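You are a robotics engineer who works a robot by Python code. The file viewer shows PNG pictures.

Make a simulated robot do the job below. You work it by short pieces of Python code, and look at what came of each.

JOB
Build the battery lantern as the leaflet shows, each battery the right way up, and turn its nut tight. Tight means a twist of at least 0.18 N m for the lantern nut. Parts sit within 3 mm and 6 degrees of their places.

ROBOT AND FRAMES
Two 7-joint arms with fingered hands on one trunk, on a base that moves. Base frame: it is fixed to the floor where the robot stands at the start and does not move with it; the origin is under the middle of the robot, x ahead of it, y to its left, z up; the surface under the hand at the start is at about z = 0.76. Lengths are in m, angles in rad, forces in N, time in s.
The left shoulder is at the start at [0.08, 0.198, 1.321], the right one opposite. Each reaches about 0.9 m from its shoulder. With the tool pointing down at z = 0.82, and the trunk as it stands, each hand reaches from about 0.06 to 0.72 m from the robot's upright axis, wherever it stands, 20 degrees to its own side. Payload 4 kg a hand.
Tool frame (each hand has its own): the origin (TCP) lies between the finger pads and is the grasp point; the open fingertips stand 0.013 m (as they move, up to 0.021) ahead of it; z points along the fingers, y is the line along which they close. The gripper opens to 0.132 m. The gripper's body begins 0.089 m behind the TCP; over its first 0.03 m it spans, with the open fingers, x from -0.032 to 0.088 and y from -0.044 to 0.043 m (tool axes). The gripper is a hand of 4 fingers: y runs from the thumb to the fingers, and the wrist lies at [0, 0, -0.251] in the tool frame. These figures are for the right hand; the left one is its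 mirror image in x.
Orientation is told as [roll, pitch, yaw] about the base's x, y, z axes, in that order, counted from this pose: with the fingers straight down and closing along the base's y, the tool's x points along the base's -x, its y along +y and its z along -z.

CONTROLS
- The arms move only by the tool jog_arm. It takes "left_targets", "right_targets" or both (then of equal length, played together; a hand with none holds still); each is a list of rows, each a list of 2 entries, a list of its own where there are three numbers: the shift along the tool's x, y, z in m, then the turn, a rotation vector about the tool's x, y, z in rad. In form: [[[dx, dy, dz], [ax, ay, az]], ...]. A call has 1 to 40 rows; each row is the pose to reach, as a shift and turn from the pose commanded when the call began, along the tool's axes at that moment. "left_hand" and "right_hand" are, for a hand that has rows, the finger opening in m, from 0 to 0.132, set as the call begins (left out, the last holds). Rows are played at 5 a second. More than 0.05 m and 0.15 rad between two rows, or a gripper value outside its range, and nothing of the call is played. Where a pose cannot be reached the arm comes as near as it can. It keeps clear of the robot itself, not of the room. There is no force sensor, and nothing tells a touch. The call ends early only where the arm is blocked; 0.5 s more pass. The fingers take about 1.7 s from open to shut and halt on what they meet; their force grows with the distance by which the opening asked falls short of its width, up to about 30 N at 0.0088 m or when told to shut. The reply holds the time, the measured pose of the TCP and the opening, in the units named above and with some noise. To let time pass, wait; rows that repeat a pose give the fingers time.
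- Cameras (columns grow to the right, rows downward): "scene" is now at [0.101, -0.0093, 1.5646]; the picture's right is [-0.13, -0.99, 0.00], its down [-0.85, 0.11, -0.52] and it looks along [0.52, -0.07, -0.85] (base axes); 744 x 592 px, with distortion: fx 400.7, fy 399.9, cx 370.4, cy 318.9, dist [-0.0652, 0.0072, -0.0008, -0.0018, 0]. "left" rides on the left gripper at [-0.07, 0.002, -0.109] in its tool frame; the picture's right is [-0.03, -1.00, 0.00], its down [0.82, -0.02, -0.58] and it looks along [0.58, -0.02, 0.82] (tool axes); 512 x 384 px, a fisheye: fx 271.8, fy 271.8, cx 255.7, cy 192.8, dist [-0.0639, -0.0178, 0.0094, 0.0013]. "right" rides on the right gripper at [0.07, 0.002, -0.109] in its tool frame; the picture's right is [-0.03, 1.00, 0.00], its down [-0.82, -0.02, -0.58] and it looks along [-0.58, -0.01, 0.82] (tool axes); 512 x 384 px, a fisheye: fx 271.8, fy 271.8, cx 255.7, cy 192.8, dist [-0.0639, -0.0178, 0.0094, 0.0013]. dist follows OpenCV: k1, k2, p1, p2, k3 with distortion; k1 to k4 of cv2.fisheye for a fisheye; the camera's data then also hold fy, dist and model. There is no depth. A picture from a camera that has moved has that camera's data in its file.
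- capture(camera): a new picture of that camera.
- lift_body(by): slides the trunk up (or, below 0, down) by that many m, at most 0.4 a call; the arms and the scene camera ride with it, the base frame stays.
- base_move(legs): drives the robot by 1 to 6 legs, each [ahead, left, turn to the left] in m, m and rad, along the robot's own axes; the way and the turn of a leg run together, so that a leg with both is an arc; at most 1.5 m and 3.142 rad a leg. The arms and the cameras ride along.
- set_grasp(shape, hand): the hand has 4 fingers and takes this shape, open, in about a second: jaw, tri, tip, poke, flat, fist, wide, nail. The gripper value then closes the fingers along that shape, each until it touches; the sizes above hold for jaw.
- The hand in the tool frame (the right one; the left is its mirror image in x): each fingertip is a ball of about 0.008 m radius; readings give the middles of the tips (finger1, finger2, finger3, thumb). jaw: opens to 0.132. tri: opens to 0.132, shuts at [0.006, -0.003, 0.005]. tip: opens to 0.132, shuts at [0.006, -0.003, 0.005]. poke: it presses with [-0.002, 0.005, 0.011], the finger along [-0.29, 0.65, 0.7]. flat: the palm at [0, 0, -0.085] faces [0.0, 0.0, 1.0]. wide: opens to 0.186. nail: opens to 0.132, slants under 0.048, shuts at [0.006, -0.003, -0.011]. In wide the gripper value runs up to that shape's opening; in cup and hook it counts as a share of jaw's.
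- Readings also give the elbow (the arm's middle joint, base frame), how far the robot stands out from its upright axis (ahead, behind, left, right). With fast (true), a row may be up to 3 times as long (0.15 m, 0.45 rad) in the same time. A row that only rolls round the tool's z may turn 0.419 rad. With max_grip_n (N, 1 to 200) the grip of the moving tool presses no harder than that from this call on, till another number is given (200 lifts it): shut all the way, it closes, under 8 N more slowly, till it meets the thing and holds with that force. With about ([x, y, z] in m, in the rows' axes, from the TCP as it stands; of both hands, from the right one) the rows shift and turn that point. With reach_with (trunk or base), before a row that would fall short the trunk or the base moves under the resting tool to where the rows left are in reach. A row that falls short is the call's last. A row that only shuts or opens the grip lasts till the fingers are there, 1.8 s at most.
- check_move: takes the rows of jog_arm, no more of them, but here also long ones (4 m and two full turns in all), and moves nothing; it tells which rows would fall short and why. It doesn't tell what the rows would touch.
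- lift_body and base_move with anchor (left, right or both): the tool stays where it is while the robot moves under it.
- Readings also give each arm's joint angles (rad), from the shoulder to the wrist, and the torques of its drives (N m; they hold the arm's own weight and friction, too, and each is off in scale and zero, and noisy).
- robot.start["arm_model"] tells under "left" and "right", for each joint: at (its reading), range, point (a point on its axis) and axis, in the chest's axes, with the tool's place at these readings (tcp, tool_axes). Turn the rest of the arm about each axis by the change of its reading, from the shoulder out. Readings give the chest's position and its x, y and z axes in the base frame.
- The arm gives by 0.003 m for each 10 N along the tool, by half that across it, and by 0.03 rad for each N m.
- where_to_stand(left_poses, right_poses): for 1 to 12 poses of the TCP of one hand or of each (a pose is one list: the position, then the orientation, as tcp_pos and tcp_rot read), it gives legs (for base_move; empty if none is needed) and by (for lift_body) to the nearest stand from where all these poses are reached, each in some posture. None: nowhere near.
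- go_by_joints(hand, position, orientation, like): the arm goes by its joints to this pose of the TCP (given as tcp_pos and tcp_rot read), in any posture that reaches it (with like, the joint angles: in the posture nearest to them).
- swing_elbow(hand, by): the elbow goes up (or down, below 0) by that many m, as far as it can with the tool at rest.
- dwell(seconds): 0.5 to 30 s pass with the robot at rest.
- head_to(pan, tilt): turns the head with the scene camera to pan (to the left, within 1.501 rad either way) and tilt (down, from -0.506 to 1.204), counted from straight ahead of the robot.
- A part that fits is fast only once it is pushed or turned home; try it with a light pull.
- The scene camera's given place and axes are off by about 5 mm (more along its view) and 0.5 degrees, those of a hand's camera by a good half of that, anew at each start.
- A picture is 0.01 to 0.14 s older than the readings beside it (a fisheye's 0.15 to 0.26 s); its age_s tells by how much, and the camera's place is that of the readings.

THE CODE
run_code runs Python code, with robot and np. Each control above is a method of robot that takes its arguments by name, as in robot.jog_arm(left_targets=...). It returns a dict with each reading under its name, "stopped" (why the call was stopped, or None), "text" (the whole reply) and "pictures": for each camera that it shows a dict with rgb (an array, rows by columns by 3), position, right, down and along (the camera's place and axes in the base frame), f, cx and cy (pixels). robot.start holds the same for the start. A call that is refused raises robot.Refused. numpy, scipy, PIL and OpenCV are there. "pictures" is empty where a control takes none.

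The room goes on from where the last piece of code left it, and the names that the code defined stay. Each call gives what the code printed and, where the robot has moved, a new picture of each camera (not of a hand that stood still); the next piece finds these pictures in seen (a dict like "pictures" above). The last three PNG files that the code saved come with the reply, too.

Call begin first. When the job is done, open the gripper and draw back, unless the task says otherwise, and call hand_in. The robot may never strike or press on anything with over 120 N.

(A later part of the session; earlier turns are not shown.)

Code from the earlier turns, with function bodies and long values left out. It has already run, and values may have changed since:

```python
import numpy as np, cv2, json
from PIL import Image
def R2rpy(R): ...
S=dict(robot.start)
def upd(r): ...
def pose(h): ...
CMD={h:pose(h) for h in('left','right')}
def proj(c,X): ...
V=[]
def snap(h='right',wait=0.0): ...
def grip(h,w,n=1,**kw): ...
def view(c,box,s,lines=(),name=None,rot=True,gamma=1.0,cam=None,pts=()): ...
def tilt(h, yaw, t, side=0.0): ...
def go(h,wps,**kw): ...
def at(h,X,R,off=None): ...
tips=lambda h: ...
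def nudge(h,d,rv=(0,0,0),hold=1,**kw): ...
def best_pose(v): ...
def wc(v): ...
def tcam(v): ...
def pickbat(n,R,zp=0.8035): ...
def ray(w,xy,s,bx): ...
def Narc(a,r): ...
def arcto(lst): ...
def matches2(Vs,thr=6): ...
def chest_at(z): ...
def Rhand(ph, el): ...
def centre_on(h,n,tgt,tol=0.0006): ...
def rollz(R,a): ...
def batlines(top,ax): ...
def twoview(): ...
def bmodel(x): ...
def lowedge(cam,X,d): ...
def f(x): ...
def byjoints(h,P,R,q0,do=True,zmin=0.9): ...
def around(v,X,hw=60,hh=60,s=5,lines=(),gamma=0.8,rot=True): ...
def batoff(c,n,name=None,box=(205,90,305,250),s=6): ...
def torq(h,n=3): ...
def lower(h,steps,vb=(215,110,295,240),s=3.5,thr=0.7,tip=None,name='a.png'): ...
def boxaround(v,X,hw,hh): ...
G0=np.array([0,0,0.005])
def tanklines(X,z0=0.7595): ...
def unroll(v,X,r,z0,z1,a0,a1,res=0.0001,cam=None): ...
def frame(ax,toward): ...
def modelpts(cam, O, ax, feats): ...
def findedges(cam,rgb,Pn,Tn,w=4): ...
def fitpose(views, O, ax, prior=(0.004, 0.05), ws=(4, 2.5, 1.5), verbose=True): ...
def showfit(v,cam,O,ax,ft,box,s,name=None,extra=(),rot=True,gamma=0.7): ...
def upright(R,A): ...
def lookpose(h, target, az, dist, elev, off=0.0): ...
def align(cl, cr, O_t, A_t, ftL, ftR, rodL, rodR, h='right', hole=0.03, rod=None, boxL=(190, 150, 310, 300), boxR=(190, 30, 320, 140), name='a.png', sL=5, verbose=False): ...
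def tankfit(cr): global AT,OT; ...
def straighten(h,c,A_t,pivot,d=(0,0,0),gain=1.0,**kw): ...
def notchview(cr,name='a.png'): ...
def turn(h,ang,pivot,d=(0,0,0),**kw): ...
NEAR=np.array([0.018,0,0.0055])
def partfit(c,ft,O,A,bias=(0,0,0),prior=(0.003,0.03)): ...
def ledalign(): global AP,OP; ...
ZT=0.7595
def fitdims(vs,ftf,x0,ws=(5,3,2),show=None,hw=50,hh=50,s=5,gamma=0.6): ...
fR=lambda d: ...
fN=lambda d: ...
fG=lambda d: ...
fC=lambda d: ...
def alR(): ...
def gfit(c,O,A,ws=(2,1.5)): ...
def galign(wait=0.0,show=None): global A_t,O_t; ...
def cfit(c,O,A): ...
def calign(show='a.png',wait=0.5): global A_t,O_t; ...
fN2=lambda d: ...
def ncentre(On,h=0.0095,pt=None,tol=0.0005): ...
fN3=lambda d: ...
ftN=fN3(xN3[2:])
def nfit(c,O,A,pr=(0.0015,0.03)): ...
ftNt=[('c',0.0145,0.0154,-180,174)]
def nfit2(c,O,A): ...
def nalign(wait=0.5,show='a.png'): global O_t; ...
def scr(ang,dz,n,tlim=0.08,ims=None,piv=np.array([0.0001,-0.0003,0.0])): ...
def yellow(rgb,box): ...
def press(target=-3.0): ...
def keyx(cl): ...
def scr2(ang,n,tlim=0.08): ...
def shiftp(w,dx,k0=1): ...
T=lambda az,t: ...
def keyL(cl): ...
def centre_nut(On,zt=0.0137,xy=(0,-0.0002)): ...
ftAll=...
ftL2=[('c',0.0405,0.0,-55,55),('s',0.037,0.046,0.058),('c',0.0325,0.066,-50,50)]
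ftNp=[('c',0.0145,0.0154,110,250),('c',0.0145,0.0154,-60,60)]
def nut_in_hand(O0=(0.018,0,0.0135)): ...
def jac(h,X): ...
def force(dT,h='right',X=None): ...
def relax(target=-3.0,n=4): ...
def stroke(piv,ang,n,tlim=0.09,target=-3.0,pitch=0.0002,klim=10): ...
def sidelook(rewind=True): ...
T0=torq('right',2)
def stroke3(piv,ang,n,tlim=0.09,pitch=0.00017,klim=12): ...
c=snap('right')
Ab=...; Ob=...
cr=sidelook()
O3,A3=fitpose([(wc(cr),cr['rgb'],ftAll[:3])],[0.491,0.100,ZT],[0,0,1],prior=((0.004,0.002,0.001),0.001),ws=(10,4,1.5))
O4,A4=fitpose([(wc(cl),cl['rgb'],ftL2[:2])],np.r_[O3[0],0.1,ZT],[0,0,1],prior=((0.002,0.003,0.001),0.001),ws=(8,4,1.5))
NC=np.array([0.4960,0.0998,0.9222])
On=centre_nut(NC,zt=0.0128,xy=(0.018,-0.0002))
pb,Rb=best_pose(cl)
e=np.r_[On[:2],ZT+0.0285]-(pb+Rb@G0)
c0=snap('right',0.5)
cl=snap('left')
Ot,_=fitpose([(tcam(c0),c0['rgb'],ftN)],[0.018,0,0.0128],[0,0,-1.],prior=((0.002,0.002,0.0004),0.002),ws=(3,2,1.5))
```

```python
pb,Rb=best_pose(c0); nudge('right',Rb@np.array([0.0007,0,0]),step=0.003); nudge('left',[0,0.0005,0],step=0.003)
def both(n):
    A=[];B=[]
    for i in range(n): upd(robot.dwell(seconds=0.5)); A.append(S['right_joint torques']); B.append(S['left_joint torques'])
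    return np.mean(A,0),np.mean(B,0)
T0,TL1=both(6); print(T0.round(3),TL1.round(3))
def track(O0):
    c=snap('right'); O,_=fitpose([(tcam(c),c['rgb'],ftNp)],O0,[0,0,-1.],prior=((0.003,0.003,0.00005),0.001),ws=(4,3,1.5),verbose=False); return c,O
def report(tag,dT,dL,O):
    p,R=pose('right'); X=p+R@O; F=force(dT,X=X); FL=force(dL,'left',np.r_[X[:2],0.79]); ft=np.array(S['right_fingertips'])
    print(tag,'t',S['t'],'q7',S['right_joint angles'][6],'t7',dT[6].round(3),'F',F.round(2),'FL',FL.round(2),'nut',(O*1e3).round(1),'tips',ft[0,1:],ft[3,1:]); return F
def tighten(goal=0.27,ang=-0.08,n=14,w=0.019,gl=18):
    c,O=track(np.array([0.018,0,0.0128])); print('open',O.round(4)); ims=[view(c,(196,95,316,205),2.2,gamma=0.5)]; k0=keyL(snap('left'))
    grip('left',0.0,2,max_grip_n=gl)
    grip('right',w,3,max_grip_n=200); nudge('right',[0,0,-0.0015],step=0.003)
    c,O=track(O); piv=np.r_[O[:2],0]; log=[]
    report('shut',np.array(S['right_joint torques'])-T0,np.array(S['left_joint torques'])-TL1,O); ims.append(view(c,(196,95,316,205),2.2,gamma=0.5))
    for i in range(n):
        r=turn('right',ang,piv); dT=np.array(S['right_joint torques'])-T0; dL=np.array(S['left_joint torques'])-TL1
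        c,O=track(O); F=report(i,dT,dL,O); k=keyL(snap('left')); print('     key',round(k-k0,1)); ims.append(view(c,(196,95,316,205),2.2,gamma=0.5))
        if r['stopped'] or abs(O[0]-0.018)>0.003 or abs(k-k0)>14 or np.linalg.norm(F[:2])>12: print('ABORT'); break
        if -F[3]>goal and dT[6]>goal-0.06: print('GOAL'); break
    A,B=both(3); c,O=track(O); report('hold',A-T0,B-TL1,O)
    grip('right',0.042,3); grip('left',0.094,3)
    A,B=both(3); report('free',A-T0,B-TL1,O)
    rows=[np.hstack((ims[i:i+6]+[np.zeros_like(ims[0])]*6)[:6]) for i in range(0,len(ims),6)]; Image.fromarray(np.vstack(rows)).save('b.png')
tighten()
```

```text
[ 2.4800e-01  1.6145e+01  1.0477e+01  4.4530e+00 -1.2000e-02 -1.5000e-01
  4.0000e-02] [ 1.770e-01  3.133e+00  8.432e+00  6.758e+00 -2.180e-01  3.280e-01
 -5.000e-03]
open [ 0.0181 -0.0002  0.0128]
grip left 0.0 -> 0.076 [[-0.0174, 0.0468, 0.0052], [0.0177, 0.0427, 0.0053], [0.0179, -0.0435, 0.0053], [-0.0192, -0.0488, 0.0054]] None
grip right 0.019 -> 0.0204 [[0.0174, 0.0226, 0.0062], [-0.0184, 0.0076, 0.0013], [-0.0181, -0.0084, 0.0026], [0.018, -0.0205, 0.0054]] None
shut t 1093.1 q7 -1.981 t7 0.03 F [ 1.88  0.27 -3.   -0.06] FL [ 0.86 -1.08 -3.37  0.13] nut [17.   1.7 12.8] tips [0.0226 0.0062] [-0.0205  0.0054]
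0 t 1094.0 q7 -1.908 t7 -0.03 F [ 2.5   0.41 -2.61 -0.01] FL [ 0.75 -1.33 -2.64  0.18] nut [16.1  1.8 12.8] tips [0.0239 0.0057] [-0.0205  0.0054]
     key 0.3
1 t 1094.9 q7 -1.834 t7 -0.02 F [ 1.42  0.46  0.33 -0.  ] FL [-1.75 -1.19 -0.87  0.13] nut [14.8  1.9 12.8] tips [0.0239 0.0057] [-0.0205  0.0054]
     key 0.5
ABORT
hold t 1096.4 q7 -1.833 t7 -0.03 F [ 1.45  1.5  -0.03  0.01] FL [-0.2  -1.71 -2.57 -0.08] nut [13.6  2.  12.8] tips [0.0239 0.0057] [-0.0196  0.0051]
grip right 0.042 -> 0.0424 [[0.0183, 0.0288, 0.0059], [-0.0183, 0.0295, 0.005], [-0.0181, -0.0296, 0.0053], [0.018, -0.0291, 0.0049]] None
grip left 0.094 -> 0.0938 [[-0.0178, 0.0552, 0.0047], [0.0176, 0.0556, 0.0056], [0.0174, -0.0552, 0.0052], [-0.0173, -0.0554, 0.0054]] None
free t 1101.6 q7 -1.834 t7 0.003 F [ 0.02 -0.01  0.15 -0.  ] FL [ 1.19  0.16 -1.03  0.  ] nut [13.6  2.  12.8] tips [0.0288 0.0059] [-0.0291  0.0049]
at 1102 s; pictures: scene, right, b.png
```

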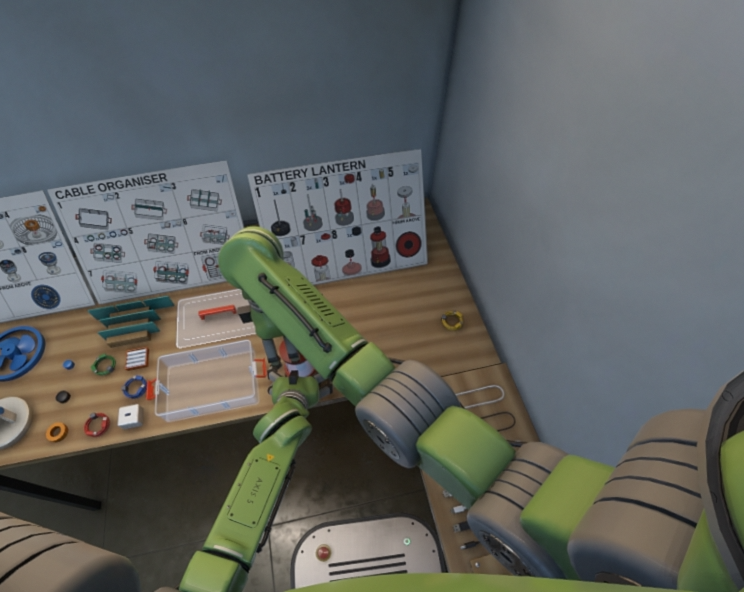

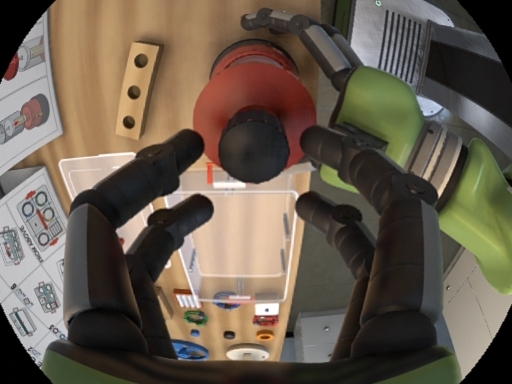

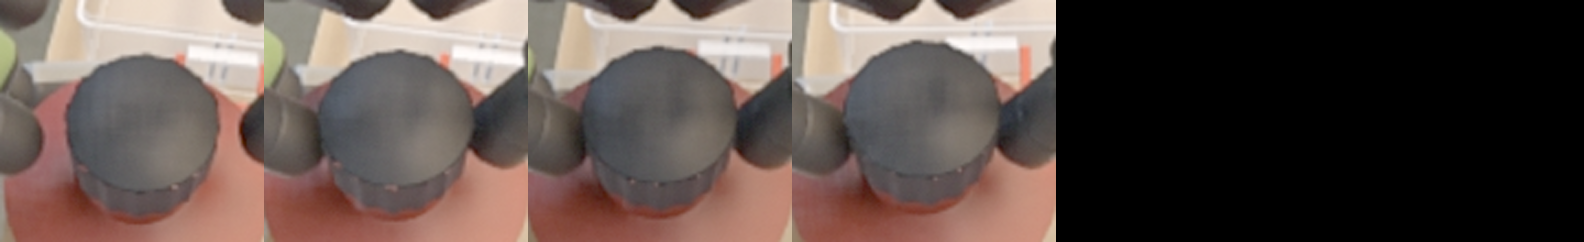

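```python
def recentre(yaw=1.9):
    p,R=CMD['right']; cur=R2rpy(R)[2]
    turn('right',(yaw-cur+np.pi)%(2*np.pi)-np.pi,np.array([0.018,0,0]),d=(0,0,0.001))
    c=snap('right',0.5)
    O,A=fitpose([(wc(c),c['rgb'],ftN)],NC,[0,0,1.],prior=((0.003,0.003,0.0004),0.003),ws=(8,4,1.5)); NC[:2]=O[:2]
    for it in range(7):
        c=snap('right',0.5); pb,Rb=best_pose(c)
        Ot,_=fitpose([(tcam(c),c['rgb'],ftN)],Rb.T@(NC-pb),[0,0,-1.],prior=((0.002,0.002,0.0004),0.002),ws=(4,2,1.5),verbose=False)
        e=Ot-[0.0183,0,0.0128]; print('  e',(e*1e3).round(1),(pb+Rb@Ot).round(4))
        if np.linalg.norm(e[:2])<0.0005 and abs(e[2])<0.0008: break
        nudge('right',Rb@e*0.7,step=0.003)
    On=pb+Rb@Ot; cl=snap('left'); pb,Rb=best_pose(cl); e=np.r_[On[:2],ZT+0.0285]-(pb+Rb@G0); print('left e',e.round(4))
    if np.linalg.norm(e)>0.001: nudge('left',e,step=0.003)
    return Ot
def tighten(O,goal=0.27,ang=-0.06,n=14,gr=30,gl=15):
    c,O=track(O); print('open',O.round(4)); vw=lambda c:view(c,(196,95,316,205),2.2,gamma=0.5); ims=[vw(c)]
    cur=lambda:(np.array(S['right_joint torques'])-T0,np.array(S['left_joint torques'])-TL1)
    grip('right',0.0,3,max_grip_n=gr); nudge('right',[0,0,-0.001],step=0.003)
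    c,O=track(O); report('shut',*cur(),O); ims.append(vw(c))
    grip('left',0.0,2,max_grip_n=gl); upd(robot.dwell(seconds=1.0))
    c,O=track(O); report('both',*cur(),O); ims.append(vw(c)); piv=np.r_[O[:2],0]; k0=keyL(snap('left')); x0=O[0]
    if abs(x0-0.018)<0.0025:
      for i in range(n):
        r=turn('right',ang,piv,max_grip_n=gr); dT,dL=cur()
        c,O=track(O); F=report(i,dT,dL,O); k=keyL(snap('left')); print('     key',round(k-k0,1)); ims.append(vw(c))
        if r['stopped'] or abs(O[0]-0.018)>0.0035 or abs(k-k0)>14 or np.linalg.norm(F[:2])>12: print('ABORT'); break
        if -F[3]>goal and dT[6]>goal-0.08: print('GOAL'); break
    A,B=both(3); c,O=track(O); report('hold',A-T0,B-TL1,O)
    grip('left',0.094,2); grip('right',0.042,3)
    A,B=both(3); report('free',A-T0,B-TL1,O)
    rows=[np.hstack((ims[i:i+6]+[np.zeros_like(ims[0])]*6)[:6]) for i in range(0,len(ims),6)]; Image.fromarray(np.vstack(rows)).save('b.png')
Ot=recentre()
T0,TL1=both(6); print(T0.round(3),TL1.round(3))
tighten(Ot)
```

```text
res [(0, 20, 0.25), (1, 19, -0.13), (2, 25, -0.24), (3, 18, -0.34)] mad 0.35
  e [-1.3  0.7 -0.6] [0.4952 0.0984 0.9214]
  e [ 0.1  0.1 -0.4] [0.4947 0.0978 0.923 ]
left e [-0.0004  0.0013 -0.0001]
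[ 3.0800e-01  1.6012e+01  1.0453e+01  4.5220e+00 -3.0000e-03 -1.4200e-01
  3.3000e-02] [ 0.24   3.127  8.363  6.67  -0.21   0.325 -0.052]
open [0.0182 0.0002 0.0124]
grip right 0.0 -> 0.017 [[0.0183, 0.0222, 0.0055], [-0.0177, 0.007, 0.0063], [-0.0187, -0.0089, 0.0056], [0.0178, -0.0221, 0.0051]] None
shut t 1110.5 q7 -2.023 t7 0.027 F [ 0.72 -1.2  -0.29 -0.03] FL [ 0.12 -0.51 -0.32 -0.  ] nut [17.4 -0.4 12.4] tips [0.0193 0.0044] [-0.0193  0.0031]
grip left 0.0 -> 0.0748 [[-0.0184, 0.0475, 0.0048], [0.0177, 0.0435, 0.005], [0.0179, -0.0419, 0.0057], [-0.0179, -0.0478, 0.0049]] None
both t 1113.2 q7 -2.023 t7 0.037 F [-1.83 -0.74 -3.05  0.  ] FL [-1.9   1.2   2.09  0.19] nut [18.2  2.2 12.5] tips [0.0235 0.008 ] [-0.018  0.008]
0 t 1114.1 q7 -1.977 t7 0.087 F [-0.81 -1.25 -3.22 -0.07] FL [-1.22  0.46 -0.3   0.28] nut [17.6  4.3 12.5] tips [0.0268 0.0086] [-0.0146  0.0075]
     key -0.1
1 t 1115.0 q7 -1.923 t7 0.107 F [-0.72 -1.53 -0.76 -0.1 ] FL [-0.9   0.89 -0.64  0.45] nut [16.7  7.2 12.5] tips [0.0281 0.0066] [-0.0131  0.0069]
     key -0.2
2 t 1115.6 q7 -1.873 t7 0.207 F [-1.08 -1.1  -0.81 -0.19] FL [ 1.57 -0.4  -3.86  0.47] nut [15.8  8.7 12.5] tips [0.0281 0.0066] [-0.0116  0.0075]
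     key 0.0
3 t 1116.2 q7 -1.813 t7 0.217 F [-0.2  -0.8   0.13 -0.22] FL [ 3.89 -0.89 -5.82  0.5 ] nut [15.4  8.9 12.5] tips [0.0281 0.0066] [-0.0116  0.0075]
     key 0.0
4 t 1116.6 q7 -1.766 t7 0.207 F [-0.78 -0.3  -1.14 -0.2 ] FL [ 1.93 -0.39 -3.37  0.47] nut [15.3  9.  12.4] tips [0.0281 0.0066] [-0.0116  0.0075]
     key -0.1
5 t 1117.1 q7 -1.712 t7 0.227 F [ 0.73  0.19 -2.57 -0.24] FL [ 2.62 -1.22 -4.13  0.44] nut [15.3  9.  12.4] tips [0.0281 0.0066] [-0.0116  0.0075]
     key 0.0
6 t 1118.0 q7 -1.653 t7 0.197 F [-0.92  0.08 -1.52 -0.19] FL [ 0.17 -0.94 -2.43  0.39] nut [15.6  9.1 12.4] tips [0.0281 0.0066] [-0.0112  0.0057]
     key 0.1
7 t 1118.9 q7 -1.597 t7 0.177 F [-0.48  0.33 -1.38 -0.17] FL [ 1.48 -0.46 -3.23  0.37] nut [15.8  9.1 12.4] tips [0.0281 0.0066] [-0.0112  0.0057]
     key 0.0
8 t 1119.8 q7 -1.541 t7 0.187 F [-0.61  0.7  -1.55 -0.17] FL [ 1.32 -0.72 -3.22  0.39] nut [15.8  9.2 12.4] tips [0.0281 0.0066] [-0.0112  0.0057]
     key 0.1
9 t 1120.7 q7 -1.492 t7 0.177 F [-0.04  0.92 -1.37 -0.17] FL [ 0.82 -0.66 -2.48  0.31] nut [15.7  9.2 12.4] tips [0.0281 0.0066] [-0.0112  0.0057]
     key 0.1
10 t 1121.6 q7 -1.435 t7 0.167 F [ 0.31  1.22 -0.07 -0.16] FL [ 2.41 -1.63 -4.9   0.3 ] nut [15.9  9.4 12.4] tips [0.0281 0.0066] [-0.0112  0.0057]
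     key 0.2
11 t 1122.5 q7 -1.379 t7 0.167 F [ 0.81  1.99 -1.47 -0.15] FL [ 4.39 -0.81 -5.55  0.23] nut [15.8  9.4 12.3] tips [0.0281 0.0066] [-0.0101  0.0057]
     key 0.4
12 t 1123.4 q7 -1.33 t7 0.207 F [ 0.46  1.79  0.52 -0.19] FL [ 1.92 -0.93 -3.85  0.33] nut [15.8  9.2 12.3] tips [0.0281 0.0066] [-0.0101  0.0057]
     key 0.6
13 t 1124.3 q7 -1.271 t7 0.267 F [-0.28  2.05 -1.11 -0.23] FL [ 0.16 -0.76 -2.12  0.2 ] nut [15.9  9.2 12.3] tips [0.0281 0.0066] [-0.0109  0.006 ]
     key 1.0
hold t 1125.8 q7 -1.271 t7 0.213 F [-0.21  1.99 -1.07 -0.19] FL [ 1.09 -1.37 -3.23  0.26] nut [16.2  9.5 12.3] tips [0.0281 0.0066] [-0.0101  0.0057]
grip left 0.094 -> 0.0942 [[-0.0184, 0.055, 0.0051], [0.0177, 0.0548, 0.0049], [0.0176, -0.0538, 0.0049], [-0.0197, -0.0551, 0.0047]] None
grip right 0.042 -> 0.0408 [[0.0178, 0.0306, 0.0068], [-0.0176, 0.0287, 0.0049], [-0.0175, -0.0275, 0.0046], [0.0175, -0.0297, 0.0062]] None
free t 1131.0 q7 -1.26 t7 0.0 F [-0.19 -0.03  0.41  0.  ] FL [-0.71 -0.08  0.54  0.07] nut [16.2  9.5 12.3] tips [0.029 0.006] [-0.0297  0.0062]
at 1131 s; pictures: scene, right, b.png
```

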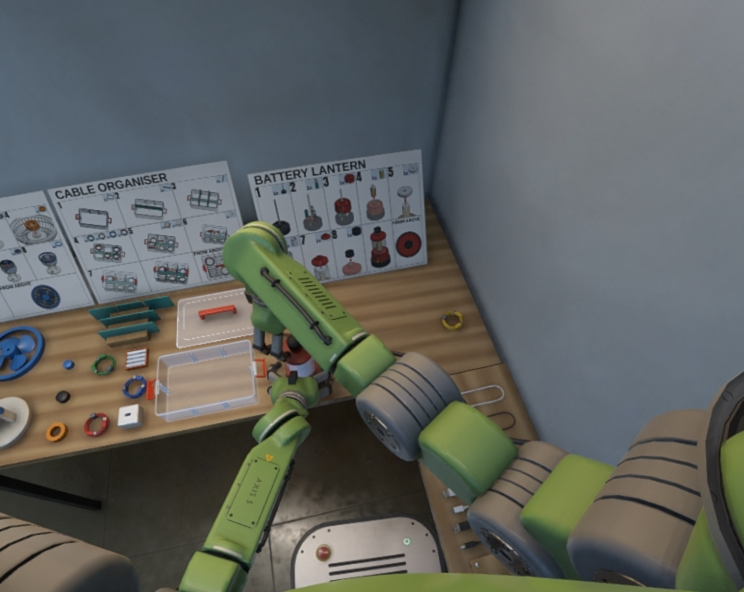

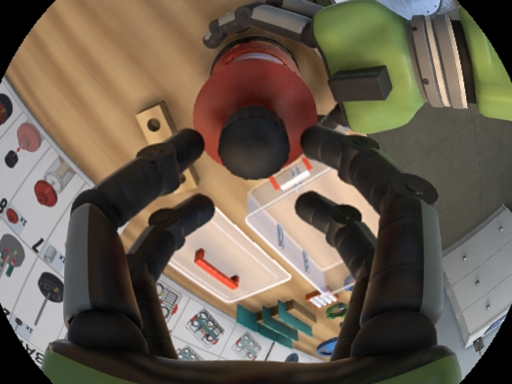

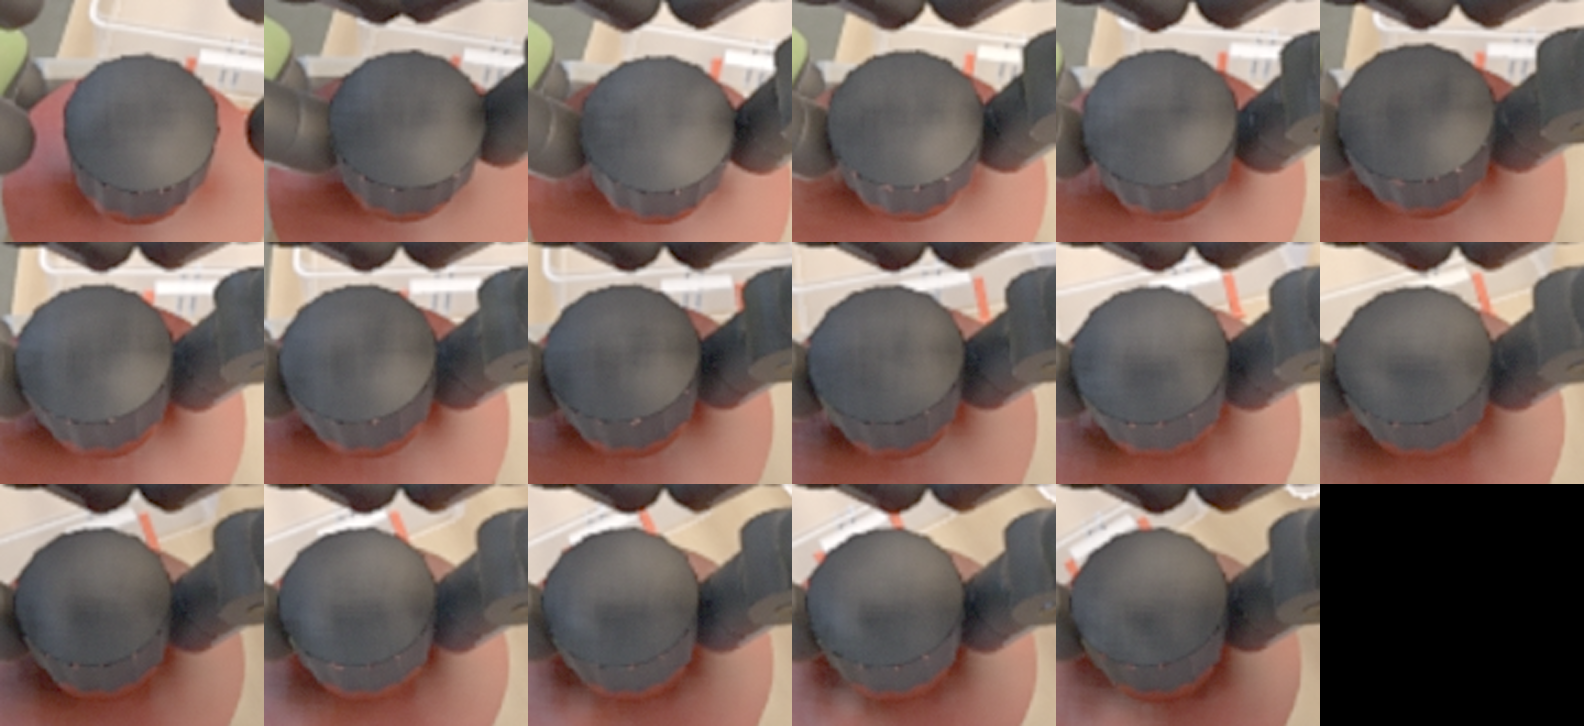

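```python
Vr=[v for v in V if v['hand']=='right'][-19:]
def ribs(v,O,world=True):
    pb,Rb=best_pose(v); cam=tcam(v); th=np.radians(np.arange(-60,60.1,0.5)); hs=np.linspace(0.001,0.0145,28)
    a0=np.arctan2(cam['position'][1]-O[1],cam['position'][0]-O[0])
    P=np.array([[[O[0]+0.0146*np.cos(a0+t),O[1]+0.0146*np.sin(a0+t),O[2]-h] for t in th] for h in hs[::-1]])
    uv=proj(cam,P.reshape(-1,3)).reshape(len(hs),len(th),2).astype(np.float32)
    im=cv2.remap(v['rgb'].astype(np.float32).mean(2),uv[...,0],uv[...,1],cv2.INTER_CUBIC)
    return im,R2rpy(Rb)[2]
O=np.array([0.018,0,0.0124]); out=[]
for v in Vr:
    O,_=fitpose([(tcam(v),v['rgb'],ftNp)],O,[0,0,-1.],prior=((0.003,0.003,0.00005),0.001),ws=(5,3,1.5),verbose=False)
    im,yaw=ribs(v,O); s=im[4:22].mean(0); s=s-cv2.GaussianBlur(s[None],(0,0),20)[0]
    from scipy.signal import periodogram
    th=np.arange(-60,60.1,0.5); ph=[(np.exp(-1j*np.radians(th)*n)*s*np.hanning(len(s))).sum() for n in (12,14,16,18,20,24)]
    print(round(np.degrees(yaw),1),(O*1e3).round(1),np.abs(ph).round(0),np.degrees(np.angle(ph)).round(0))
    im=im-cv2.GaussianBlur(im,(0,0),12); out.append(np.clip(128+im*14,0,255))
Image.fromarray(cv2.resize(np.vstack(out).astype(np.uint8),None,fx=4,fy=1.8)).save('a.png')
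```

```text
108.4 [18.3  0.2 12.4] [114. 140.  64. 114. 129.  21.] [ -59.  -69. -114.  160.  150.  -50.]
108.4 [18.2  0.2 12.4] [ 97. 124.  52.  93. 112.  16.] [ -63.  -71. -107.  151.  143.  -21.]
108.4 [17.4 -0.4 12.4] [104. 104.  32.  97.  96.  22.] [ -91.  -98. -161.  124.  128.  -81.]
108.7 [18.3  2.4 12.5] [126. 162.  94.  83. 121.  36.] [177. 158. 128.  31.   9.  53.]
105.8 [17.1  5.3 12.5] [122. 136.  72.  81. 107.  34.] [ 99.  86.  48. -39. -56. -21.]
102.4 [16.7  7.2 12.5] [107. 122.  79.  95. 110.  32.] [134. 118.  75.   9.  -8.  10.]
98.9 [15.8  8.7 12.5] [ 98. 105.  70.  86.  95.  20.] [ 73.  52.   3. -59. -80. -54.]
95.4 [15.4  9.  12.4] [88. 89. 55. 79. 96. 15.] [  23.   10.  -40. -105. -124. -104.]
92.3 [15.3  9.  12.4] [93. 91. 50. 61. 73.  3.] [  29.   20.  -22. -100. -124. -159.]
88.8 [15.3  9.  12.4] [86. 93. 56. 45. 58.  7.] [  32.   25.   -2.  -77. -109.   -6.]
85.2 [15.6  9.  12.4] [64. 75. 49. 52. 61. 18.] [  27.   17.  -19.  -85. -106.  -60.]
81.7 [15.8  9.1 12.4] [58. 76. 54. 35. 42. 27.] [  48.   35.    6.  -60. -102.  -63.]
77.9 [15.8  9.2 12.4] [48. 63. 42. 35. 37. 13.] [  38.   26.   -8.  -77. -108.  -39.]
75.0 [15.7  9.3 12.4] [50. 65. 46. 31. 35. 11.] [  39.   27.   -1.  -69. -112.  -54.]
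71.5 [15.9  9.4 12.4] [45. 65. 54. 38. 44. 13.] [  40.   26.   -2.  -63. -117. -146.]
67.8 [15.8  9.4 12.3] [36. 48. 35. 29. 24. 17.] [  36.   11.  -31.  -96. -140.   47.]
64.8 [15.8  9.2 12.3] [43. 54. 34. 20. 28.  7.] [  22.   10.  -18.  -99. -154.   74.]
60.9 [15.9  9.2 12.3] [53. 59. 29. 34. 45. 17.] [  77.   57.   12.  -90. -114.  -57.]
60.9 [16.2  9.5 12.2] [51. 59. 36. 44. 48.  5.] [  79.   49.   -6.  -88. -120.  -10.]
at 1131 s; pictures: a.png
```

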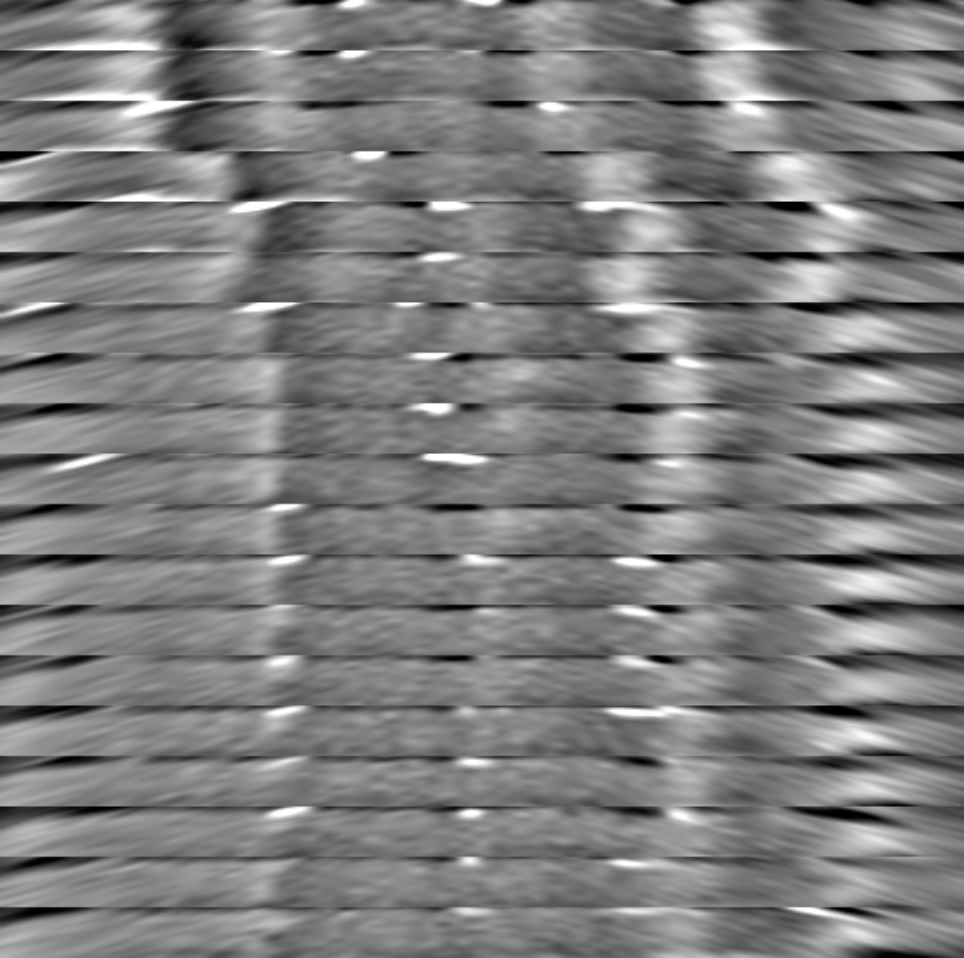

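```python
Vl=[v for v in V if v['hand']=='left'][-15:]
cr=sidelook(); cl=snap('left')
O3,A3=fitpose([(wc(cr),cr['rgb'],ftAll[:3])],[0.495,0.098,ZT],[0,0,1],prior=((0.004,0.002,0.002),0.001),ws=(8,4,1.5)); print(O3,A3)
Image.fromarray(np.hstack([view(v,(146,60,366,300),2.2,gamma=0.6) for v in (Vl[0],Vl[4],Vl[-1],cl)])).save('b.png')
Image.fromarray(np.hstack([around(cr,np.r_[O3[:2],0.92],60,52,8,gamma=0.6),view(cr,(196,10,336,218),4,gamma=0.7)])).save('a.png')
```

```text
right pos [ 0.4919 -0.0116  0.9237] rot [-0.009 -0.924  1.454] w 0.1003 q [0.033, -0.284, 0.887, 1.031, 1.506, -1.855, -2.454] t 1137.4
   err mm [ 1.9 -1.6 -1.3] ang 0.007
res [(0, 20, 0.13), (1, 23, -0.03), (2, 20, -0.45)] mad 0.2
[0.49241368 0.09731338 0.75983829] [ 1.89586069e-04 -1.43393043e-05  9.99999982e-01]
at 1138 s; pictures: scene, right, b.png, a.png
```

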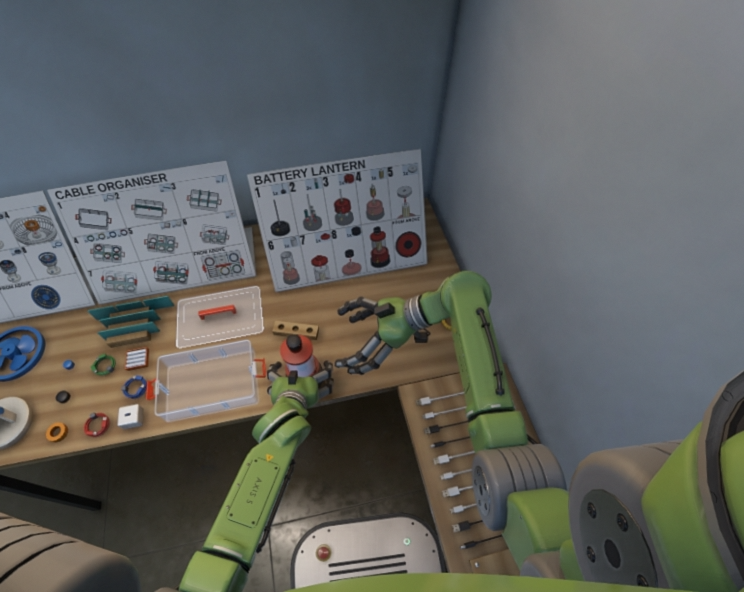

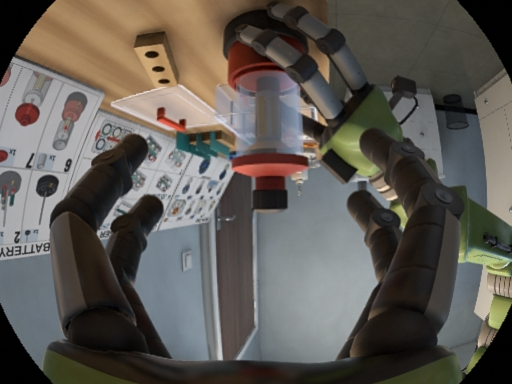

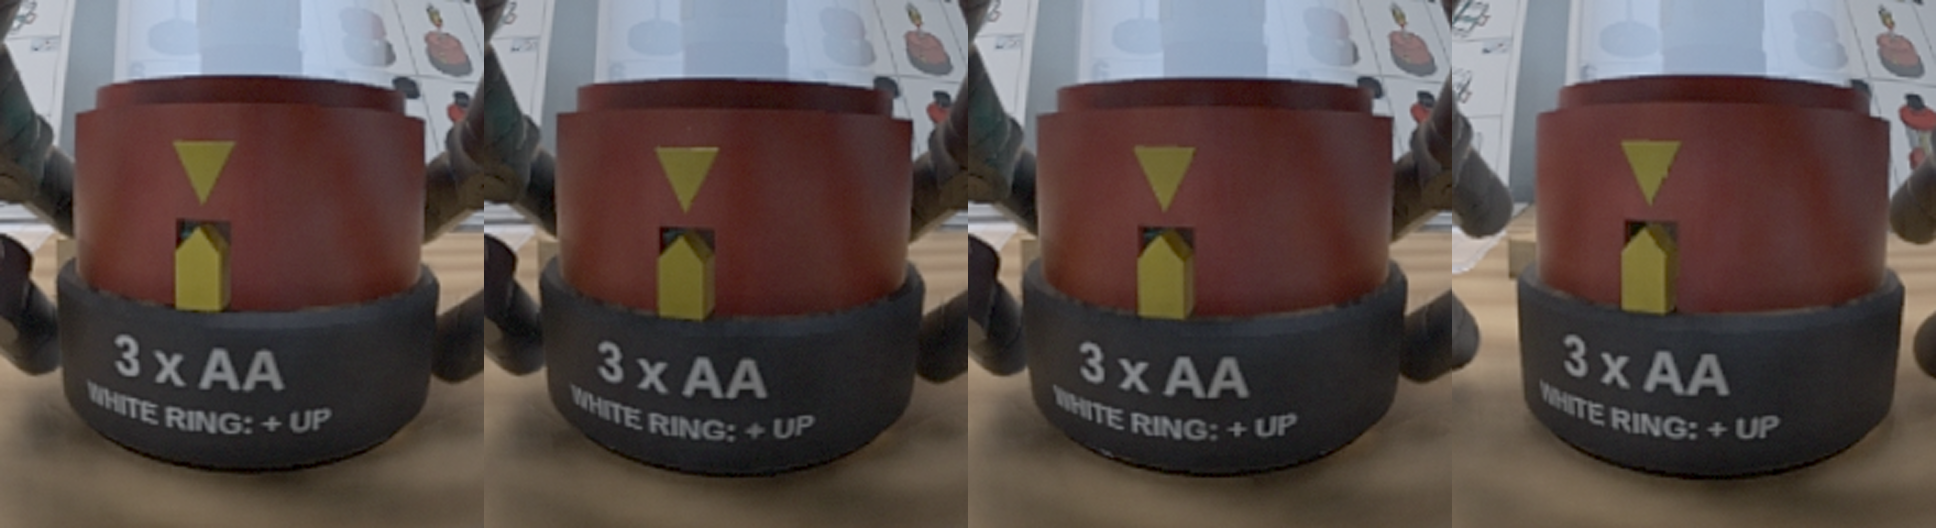

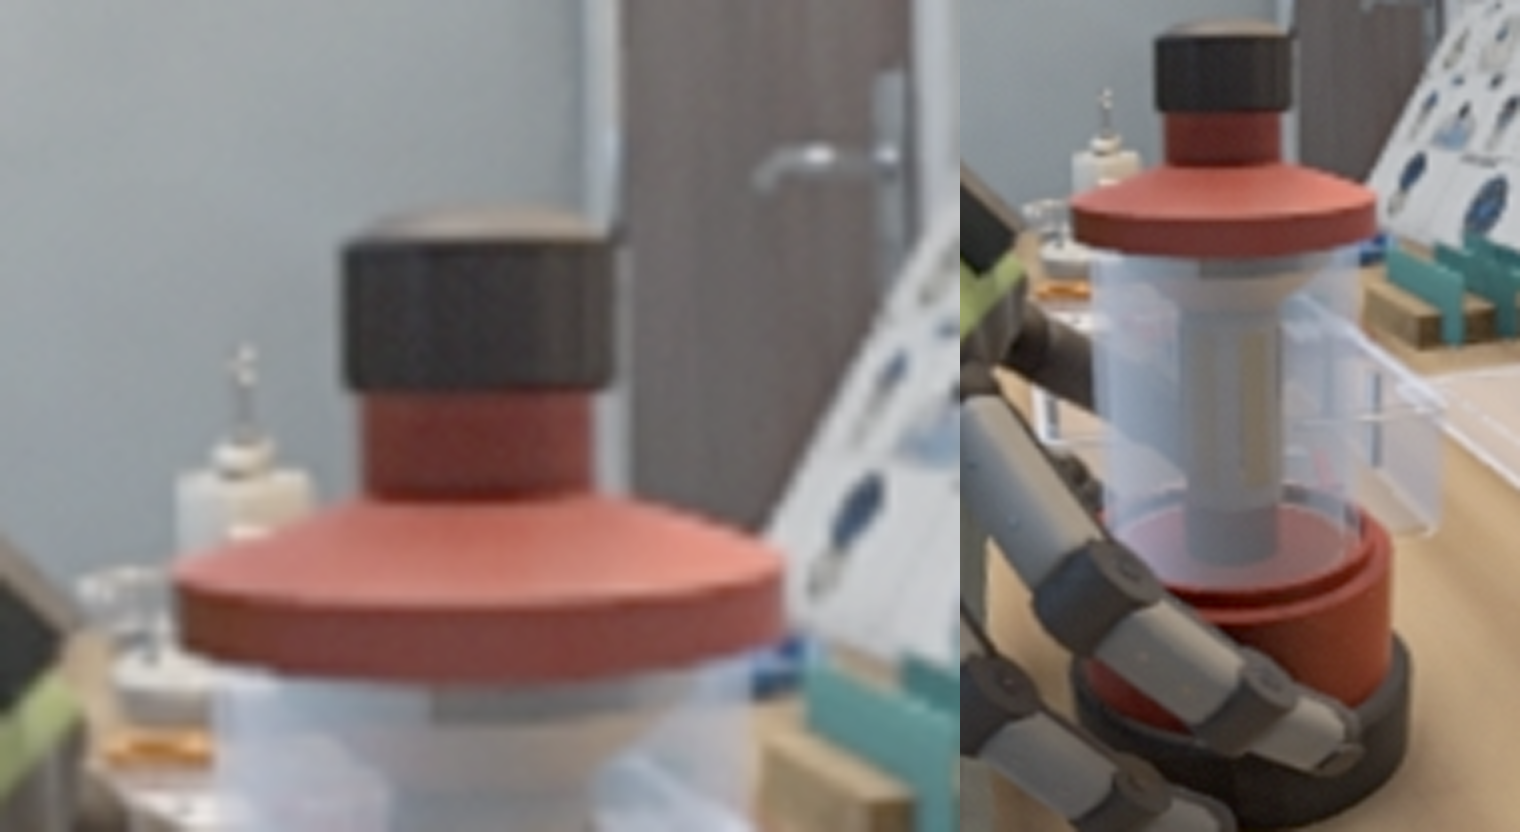

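```python
NC=np.array([0.4922,0.0975,0.9222])
go('right',[(np.array([0.49,0.0,0.99]),tilt('right',1.45,0.1)),(np.array([0.50,0.05,0.99]),tilt('right',1.7,0.0)),at('right',NC+[0,0,0.045],tilt('right',2.0,0),NEAR)],step=0.02,astep=0.1,hand=0.040,hold=1,quiet=True)
On=centre_nut(NC,zt=0.0138,xy=(0.018,-0.0002)); NC[:2]=On[:2]
Ot=recentre(2.0)
T0,TL1=both(8); print(T0.round(3),TL1.round(3))
LOG=[]
def wrench6(dT,h,X):
    J=jac(h,X); w=1/np.array([0.12,0.3,0.25,0.12,0.03,0.03,0.02]); return np.linalg.lstsq(J*w[:,None],dT*w,rcond=None)[0]
def tighten2(O,goal=0.29,ang=-0.1,n=12,gr=200,gl=12,down=0.002):
    c,O=track(O); vw=lambda c:view(c,(186,95,316,205),2,gamma=0.5); ims=[vw(c)]
    def meas(tag,nd=1):
        nonlocal O
        A=[S['right_joint torques']];B=[S['left_joint torques']]
        for i in range(nd): upd(robot.dwell(seconds=0.5)); A.append(S['right_joint torques']); B.append(S['left_joint torques'])
        dT=np.mean(A,0)-T0; dL=np.mean(B,0)-TL1; c,O=track(O); p,R=pose('right'); X=p+R@O
        W=wrench6(dT,'right',X); WL=wrench6(dL,'left',np.r_[X[:2],0.79]); k=keyL(snap('left')); ims.append(vw(c)); LOG.append((tag,dT,dL,O.copy(),c,W,WL))
        print(tag,'t',S['t'],'q7',S['right_joint angles'][6],'t7',dT[6].round(3),'W',W.round(2),'WL',WL.round(2),'nut',(O*1e3).round(1),'key',round(k,1)); return dT,W,k
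    grip('right',0.0,3,max_grip_n=gr); nudge('right',[0,0,-down],step=0.003)
    meas('shut',0)
    grip('left',0.0,2,max_grip_n=gl)
    dT,W,k0=meas('both',2); piv=np.r_[O[:2],0]
    if abs(O[0]-0.018)<0.003:
      for i in range(n):
        r=turn('right',ang,np.r_[O[:2],0]); dT,W,k=meas(i)
        if r['stopped'] or abs(O[0]-0.018)>0.0045 or abs(k-k0)>14 or np.linalg.norm(W[:2])>12: print('ABORT'); break
        if -W[5]>goal and dT[6]>goal-0.06: print('GOAL'); break
    meas('hold',3)
    print(S['right_fingertips'],S['left_fingertips'])
    grip('left',0.094,2); grip('right',0.042,3)
    meas('free',3)
    rows=[np.hstack((ims[i:i+6]+[np.zeros_like(ims[0])]*6)[:6]) for i in range(0,len(ims),6)]; Image.fromarray(np.vstack(rows)).save('b.png')
tighten2(Ot)
```

```text
nut [0.4931 0.0945 0.923 ] e [ -0.5  -1.2 -35.1]
  nut [0.493  0.0954 0.9225] e [-0.2  1.  -0.5]
  nut [0.4921 0.0947 0.9227] e [-0.2  0.2  0.3]
res [(0, 20, 0.16), (1, 19, 0.1), (2, 25, -0.08), (3, 20, -0.25)] mad 0.3
  e [-0.6 -0.3  2.2] [0.4925 0.0961 0.9224]
  e [0.4 0.  0.1] [0.4924 0.0938 0.9225]
left e [-0.0034 -0.0047 -0.0002]
[ 2.8800e-01  1.5751e+01  1.0474e+01  4.5500e+00 -5.0000e-03 -1.5500e-01
  2.9000e-02] [ 0.251  2.918  8.348  6.688 -0.229  0.311 -0.026]
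grip right 0.0 -> 0.0192 [[0.0175, 0.0223, 0.0059], [-0.0177, 0.0091, 0.0049], [-0.0184, -0.0093, 0.0056], [0.0184, -0.022, 0.0052]] None
shut t 1154.9 q7 -2.119 t7 0.011 W [ 3.22  0.63 -1.15 -0.46  0.56 -0.08] WL [ 1.78 -1.65 -1.89  0.31 -0.13  0.47] nut [19.  -0.3 12.9] key 278.1
grip left 0.0 -> 0.0754 [[-0.0182, 0.0482, 0.0051], [0.0186, 0.0414, 0.0051], [0.0182, -0.043, 0.0051], [-0.0193, -0.0477, 0.0052]] None
both t 1157.7 q7 -2.117 t7 -0.009 W [-1.72 -4.48 -3.6   0.52 -1.07  0.08] WL [-1.03  1.82 -1.13  0.05 -0.07  0.11] nut [18.1 -1.1 12.9] key 273.8
0 t 1159.1 q7 -2.03 t7 0.006 W [ 2.25 -1.32  0.16 -0.45  0.12 -0.04] WL [-0.98  0.76 -1.73  0.04 -0.3   0.29] nut [18.1  0.  12.9] key 272.4
1 t 1160.2 q7 -1.936 t7 0.036 W [ 0.6  -2.84 -0.25 -0.14 -0.22 -0.03] WL [-0.64  1.4  -1.07 -0.13 -0.14  0.14] nut [18.9 -0.4 12.9] key 272.4
2 t 1161.4 q7 -1.847 t7 0.011 W [ 0.28 -1.85  0.1  -0.3  -0.12 -0.01] WL [-0.02  2.16 -0.44 -0.38 -0.04 -0.15] nut [18.7 -1.  12.9] key 272.8
3 t 1162.4 q7 -1.752 t7 0.026 W [ 2.06 -1.18 -0.23 -0.44  0.47 -0.06] WL [ 0.31  1.17  0.46 -0.16  0.07  0.11] nut [18.4  0.4 12.9] key 273.0
4 t 1163.4 q7 -1.665 t7 0.016 W [-1.03 -3.09 -0.62  0.04 -0.3   0.  ] WL [ 0.8   2.76  0.99 -0.36  0.14 -0.06] nut [18.8  1.4 13. ] key 273.0
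5 t 1164.4 q7 -1.571 t7 0.016 W [ 1.43 -1.96 -0.4  -0.48  0.24 -0.05] WL [ 0.29  1.01 -0.02  0.06 -0.17  0.54] nut [19.6  1.1 12.9] key 272.7
6 t 1165.4 q7 -1.484 t7 0.021 W [ 1.4  -2.37  0.21 -0.43  0.33 -0.06] WL [ 0.49  2.    0.3  -0.09 -0.11  0.44] nut [20.3  0.8 13. ] key 272.7
7 t 1166.4 q7 -1.393 t7 0.016 W [ 0.61 -2.68 -0.39 -0.36  0.07 -0.04] WL [ 1.15  3.7   0.46 -0.46  0.18 -0.1 ] nut [19.7  1.  13. ] key 272.8
8 t 1167.7 q7 -1.304 t7 0.031 W [-2.55 -4.69  0.28  0.08 -0.66 -0.03] WL [ 2.14  4.64 -0.5  -0.63  0.02 -0.17] nut [19.   1.9 13. ] key 272.6
9 t 1169.0 q7 -1.211 t7 -0.004 W [-0.77 -3.37  0.53 -0.24 -0.09 -0.02] WL [ 2.47  4.05 -0.54 -0.53  0.13 -0.09] nut [19.   1.7 13. ] key 272.5
10 t 1170.2 q7 -1.119 t7 -0.019 W [-2.38 -5.14  0.76  0.17 -0.28 -0.01] WL [ 1.15  5.11  1.31 -0.71  0.28 -0.29] nut [18.5  2.3 13. ] key 272.5
11 t 1171.3 q7 -1.028 t7 0.001 W [-1.24 -4.03 -0.18 -0.07 -0.09 -0.04] WL [ 1.94  3.2  -0.03 -0.28 -0.06  0.25] nut [18.3  2.8 13. ] key 272.8
hold t 1172.8 q7 -1.028 t7 -0.006 W [-3.05 -4.44  0.61  0.16 -0.42 -0.01] WL [ 3.75  4.61 -0.49 -0.66  0.25 -0.28] nut [19.1  3.1 13. ] key 273.3
[[0.0183, 0.01, 0.0062], [-0.0182, 0.007, 0.0055], [-0.0185, -0.0075, 0.0064], [0.0166, -0.0039, 0.0044]] [[-0.0184, 0.046, 0.0045], [0.0186, 0.047, 0.0051], [0.0176, -0.042, 0.0047], [-0.0188, -0.0428, 0.005]]
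grip left 0.094 -> 0.0949 [[-0.018, 0.0545, 0.0059], [0.0179, 0.0556, 0.0056], [0.0174, -0.0555, 0.0052], [-0.0193, -0.0542, 0.0054]] None
grip right 0.042 -> 0.0427 [[0.0181, 0.0297, 0.0052], [-0.018, 0.0295, 0.005], [-0.0179, -0.0289, 0.005], [0.0176, -0.0298, 0.0046]] None
free t 1177.3 q7 -1.028 t7 0.011 W [ 3.2   2.31 -0.04 -0.6   0.87 -0.01] WL [-0.5   0.07  0.18  0.   -0.1   0.07] nut [18.2  2.7 13. ] key 277.7
at 1177 s; pictures: scene, right, left, b.png
```

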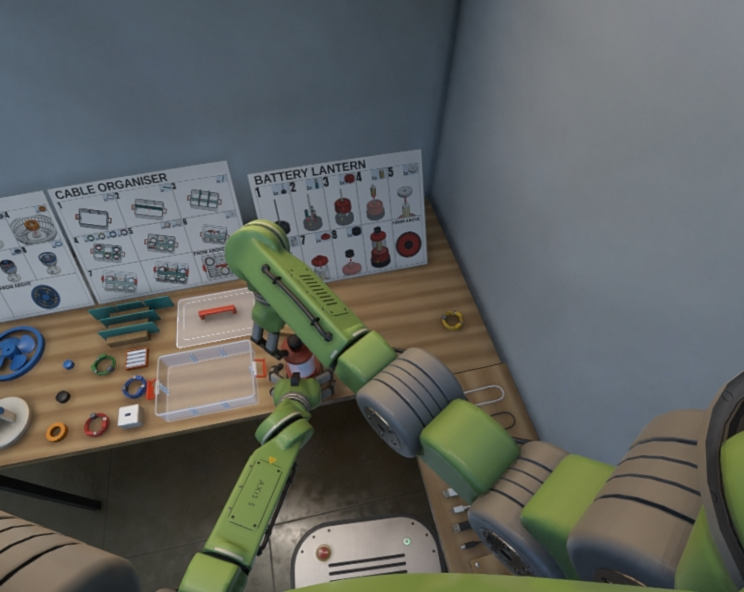

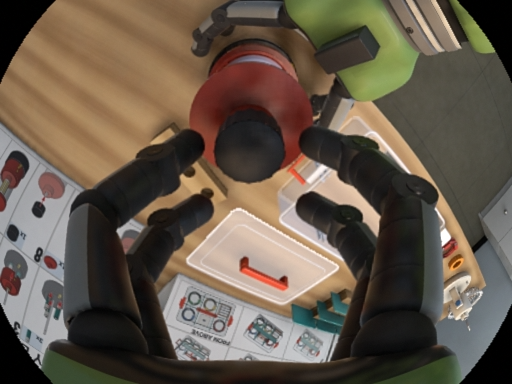

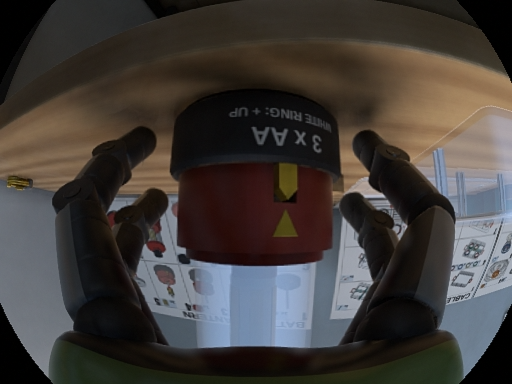

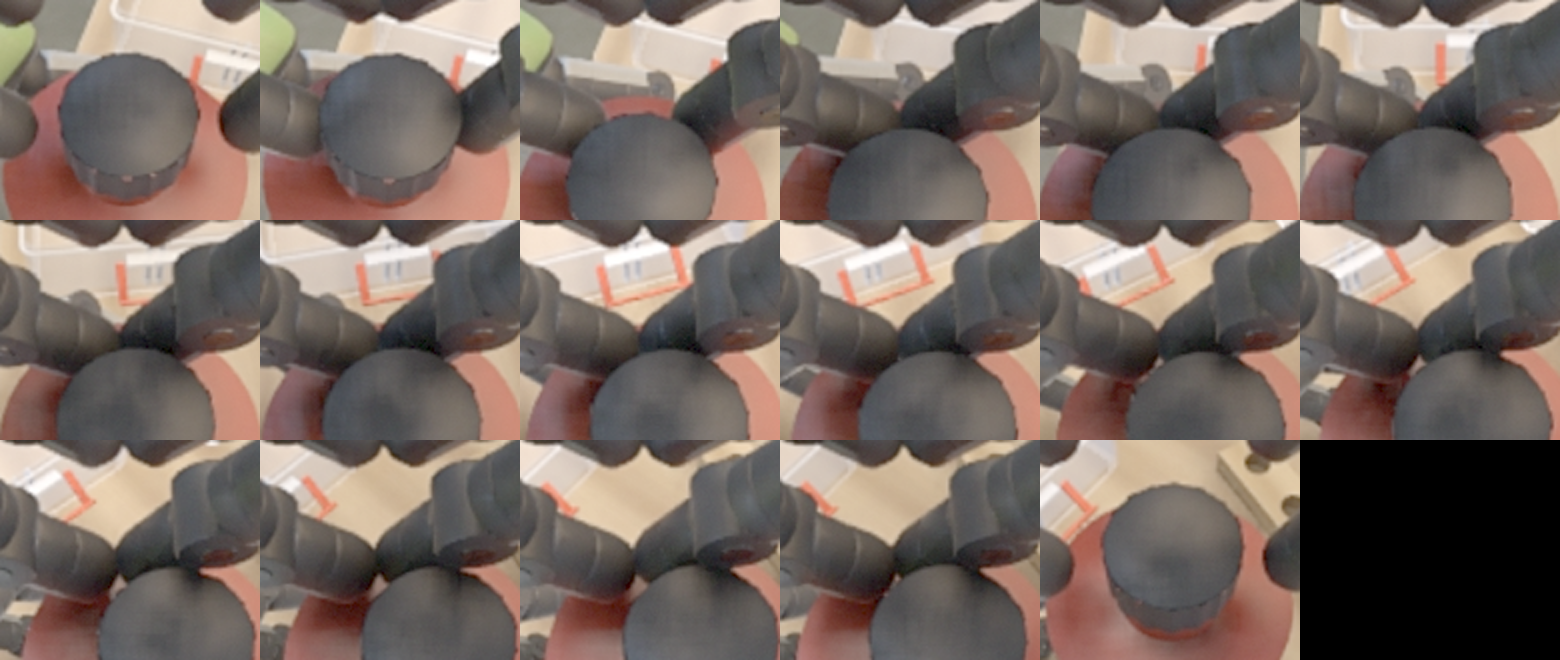

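```python
def track(O0,span=0.02):
    c=snap('right'); return c,locate(c,O0,span)
def locate(c,O0,span=0.02):
    cam=tcam(c); im=cv2.GaussianBlur(c['rgb'].astype(np.float32),(0,0),0.7); th=np.linspace(0,2*np.pi,48,endpoint=False); U=np.c_[np.cos(th),np.sin(th),0*th]
    gx=np.arange(-span,span+1e-9,0.0007); G=np.array([[O0[0]+a,O0[1]+b,O0[2]-0.0154] for a in gx for b in gx])
    def samp(r):
        uv=proj(cam,(G[:,None]+U[None]*r).reshape(-1,3)).reshape(len(G),48,2).astype(np.float32); return cv2.remap(im,uv[...,0],uv[...,1],cv2.INTER_LINEAR)
    a,b,d=samp(0.0135),samp(0.0155),samp(0.0115)
    sc=np.sqrt(np.abs(a-b).sum(2)).mean(1)-np.sqrt(np.abs(a-d).sum(2)).mean(1); g=G[sc.argmax()]+[0,0,0.0154]
    O,_=fitpose([(cam,c['rgb'],ftNp)],g,[0,0,-1.],prior=((0.001,0.001,0.00005),0.001),ws=(2,1.5),verbose=False); return O
for L in LOG[:3]+LOG[-2:]: print(L[0],(locate(L[4],[0.018,0,0.0128],0.024)*1e3).round(1))
# left: more lean, about its grasp centre
p,R=CMD['left']; RL2=tilt('left',3.0,1.0); X=p+R@G0
r=go('left',[at('left',X+[-0.004,0,0.0015],RL2,G0)],step=0.004,astep=0.04,hold=1)
cl=snap('left',0.5); cr=snap('right'); print(np.round(tips('left'),3))
Image.fromarray(np.hstack([view(cl,(56,0,456,300),2,gamma=0.6),view(cr,(106,0,506,300),2,gamma=0.6)])).save('a.png')
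```

```text
shut [19.1 -0.3 12.8]
both [33.9  1.8 12.7]
0 [  5.2 -23.6  12.8]
hold [-0.3  5.4 12.8]
free [16.7 -1.  12.8]
left pos [0.4833 0.095  0.793 ] rot [0.    1.    2.999] w 0.095 q [-0.365, -0.63, 0.604, 1.243, -0.62, -0.339, -0.682] t 1178.6
   err mm [-0.7 -0.1  0.9] ang 0.001
[[0.471 0.042 0.774]
 [0.489 0.038 0.804]
 [0.504 0.148 0.804]
 [0.485 0.15  0.773]]
at 1179 s; pictures: scene, left, a.png
```

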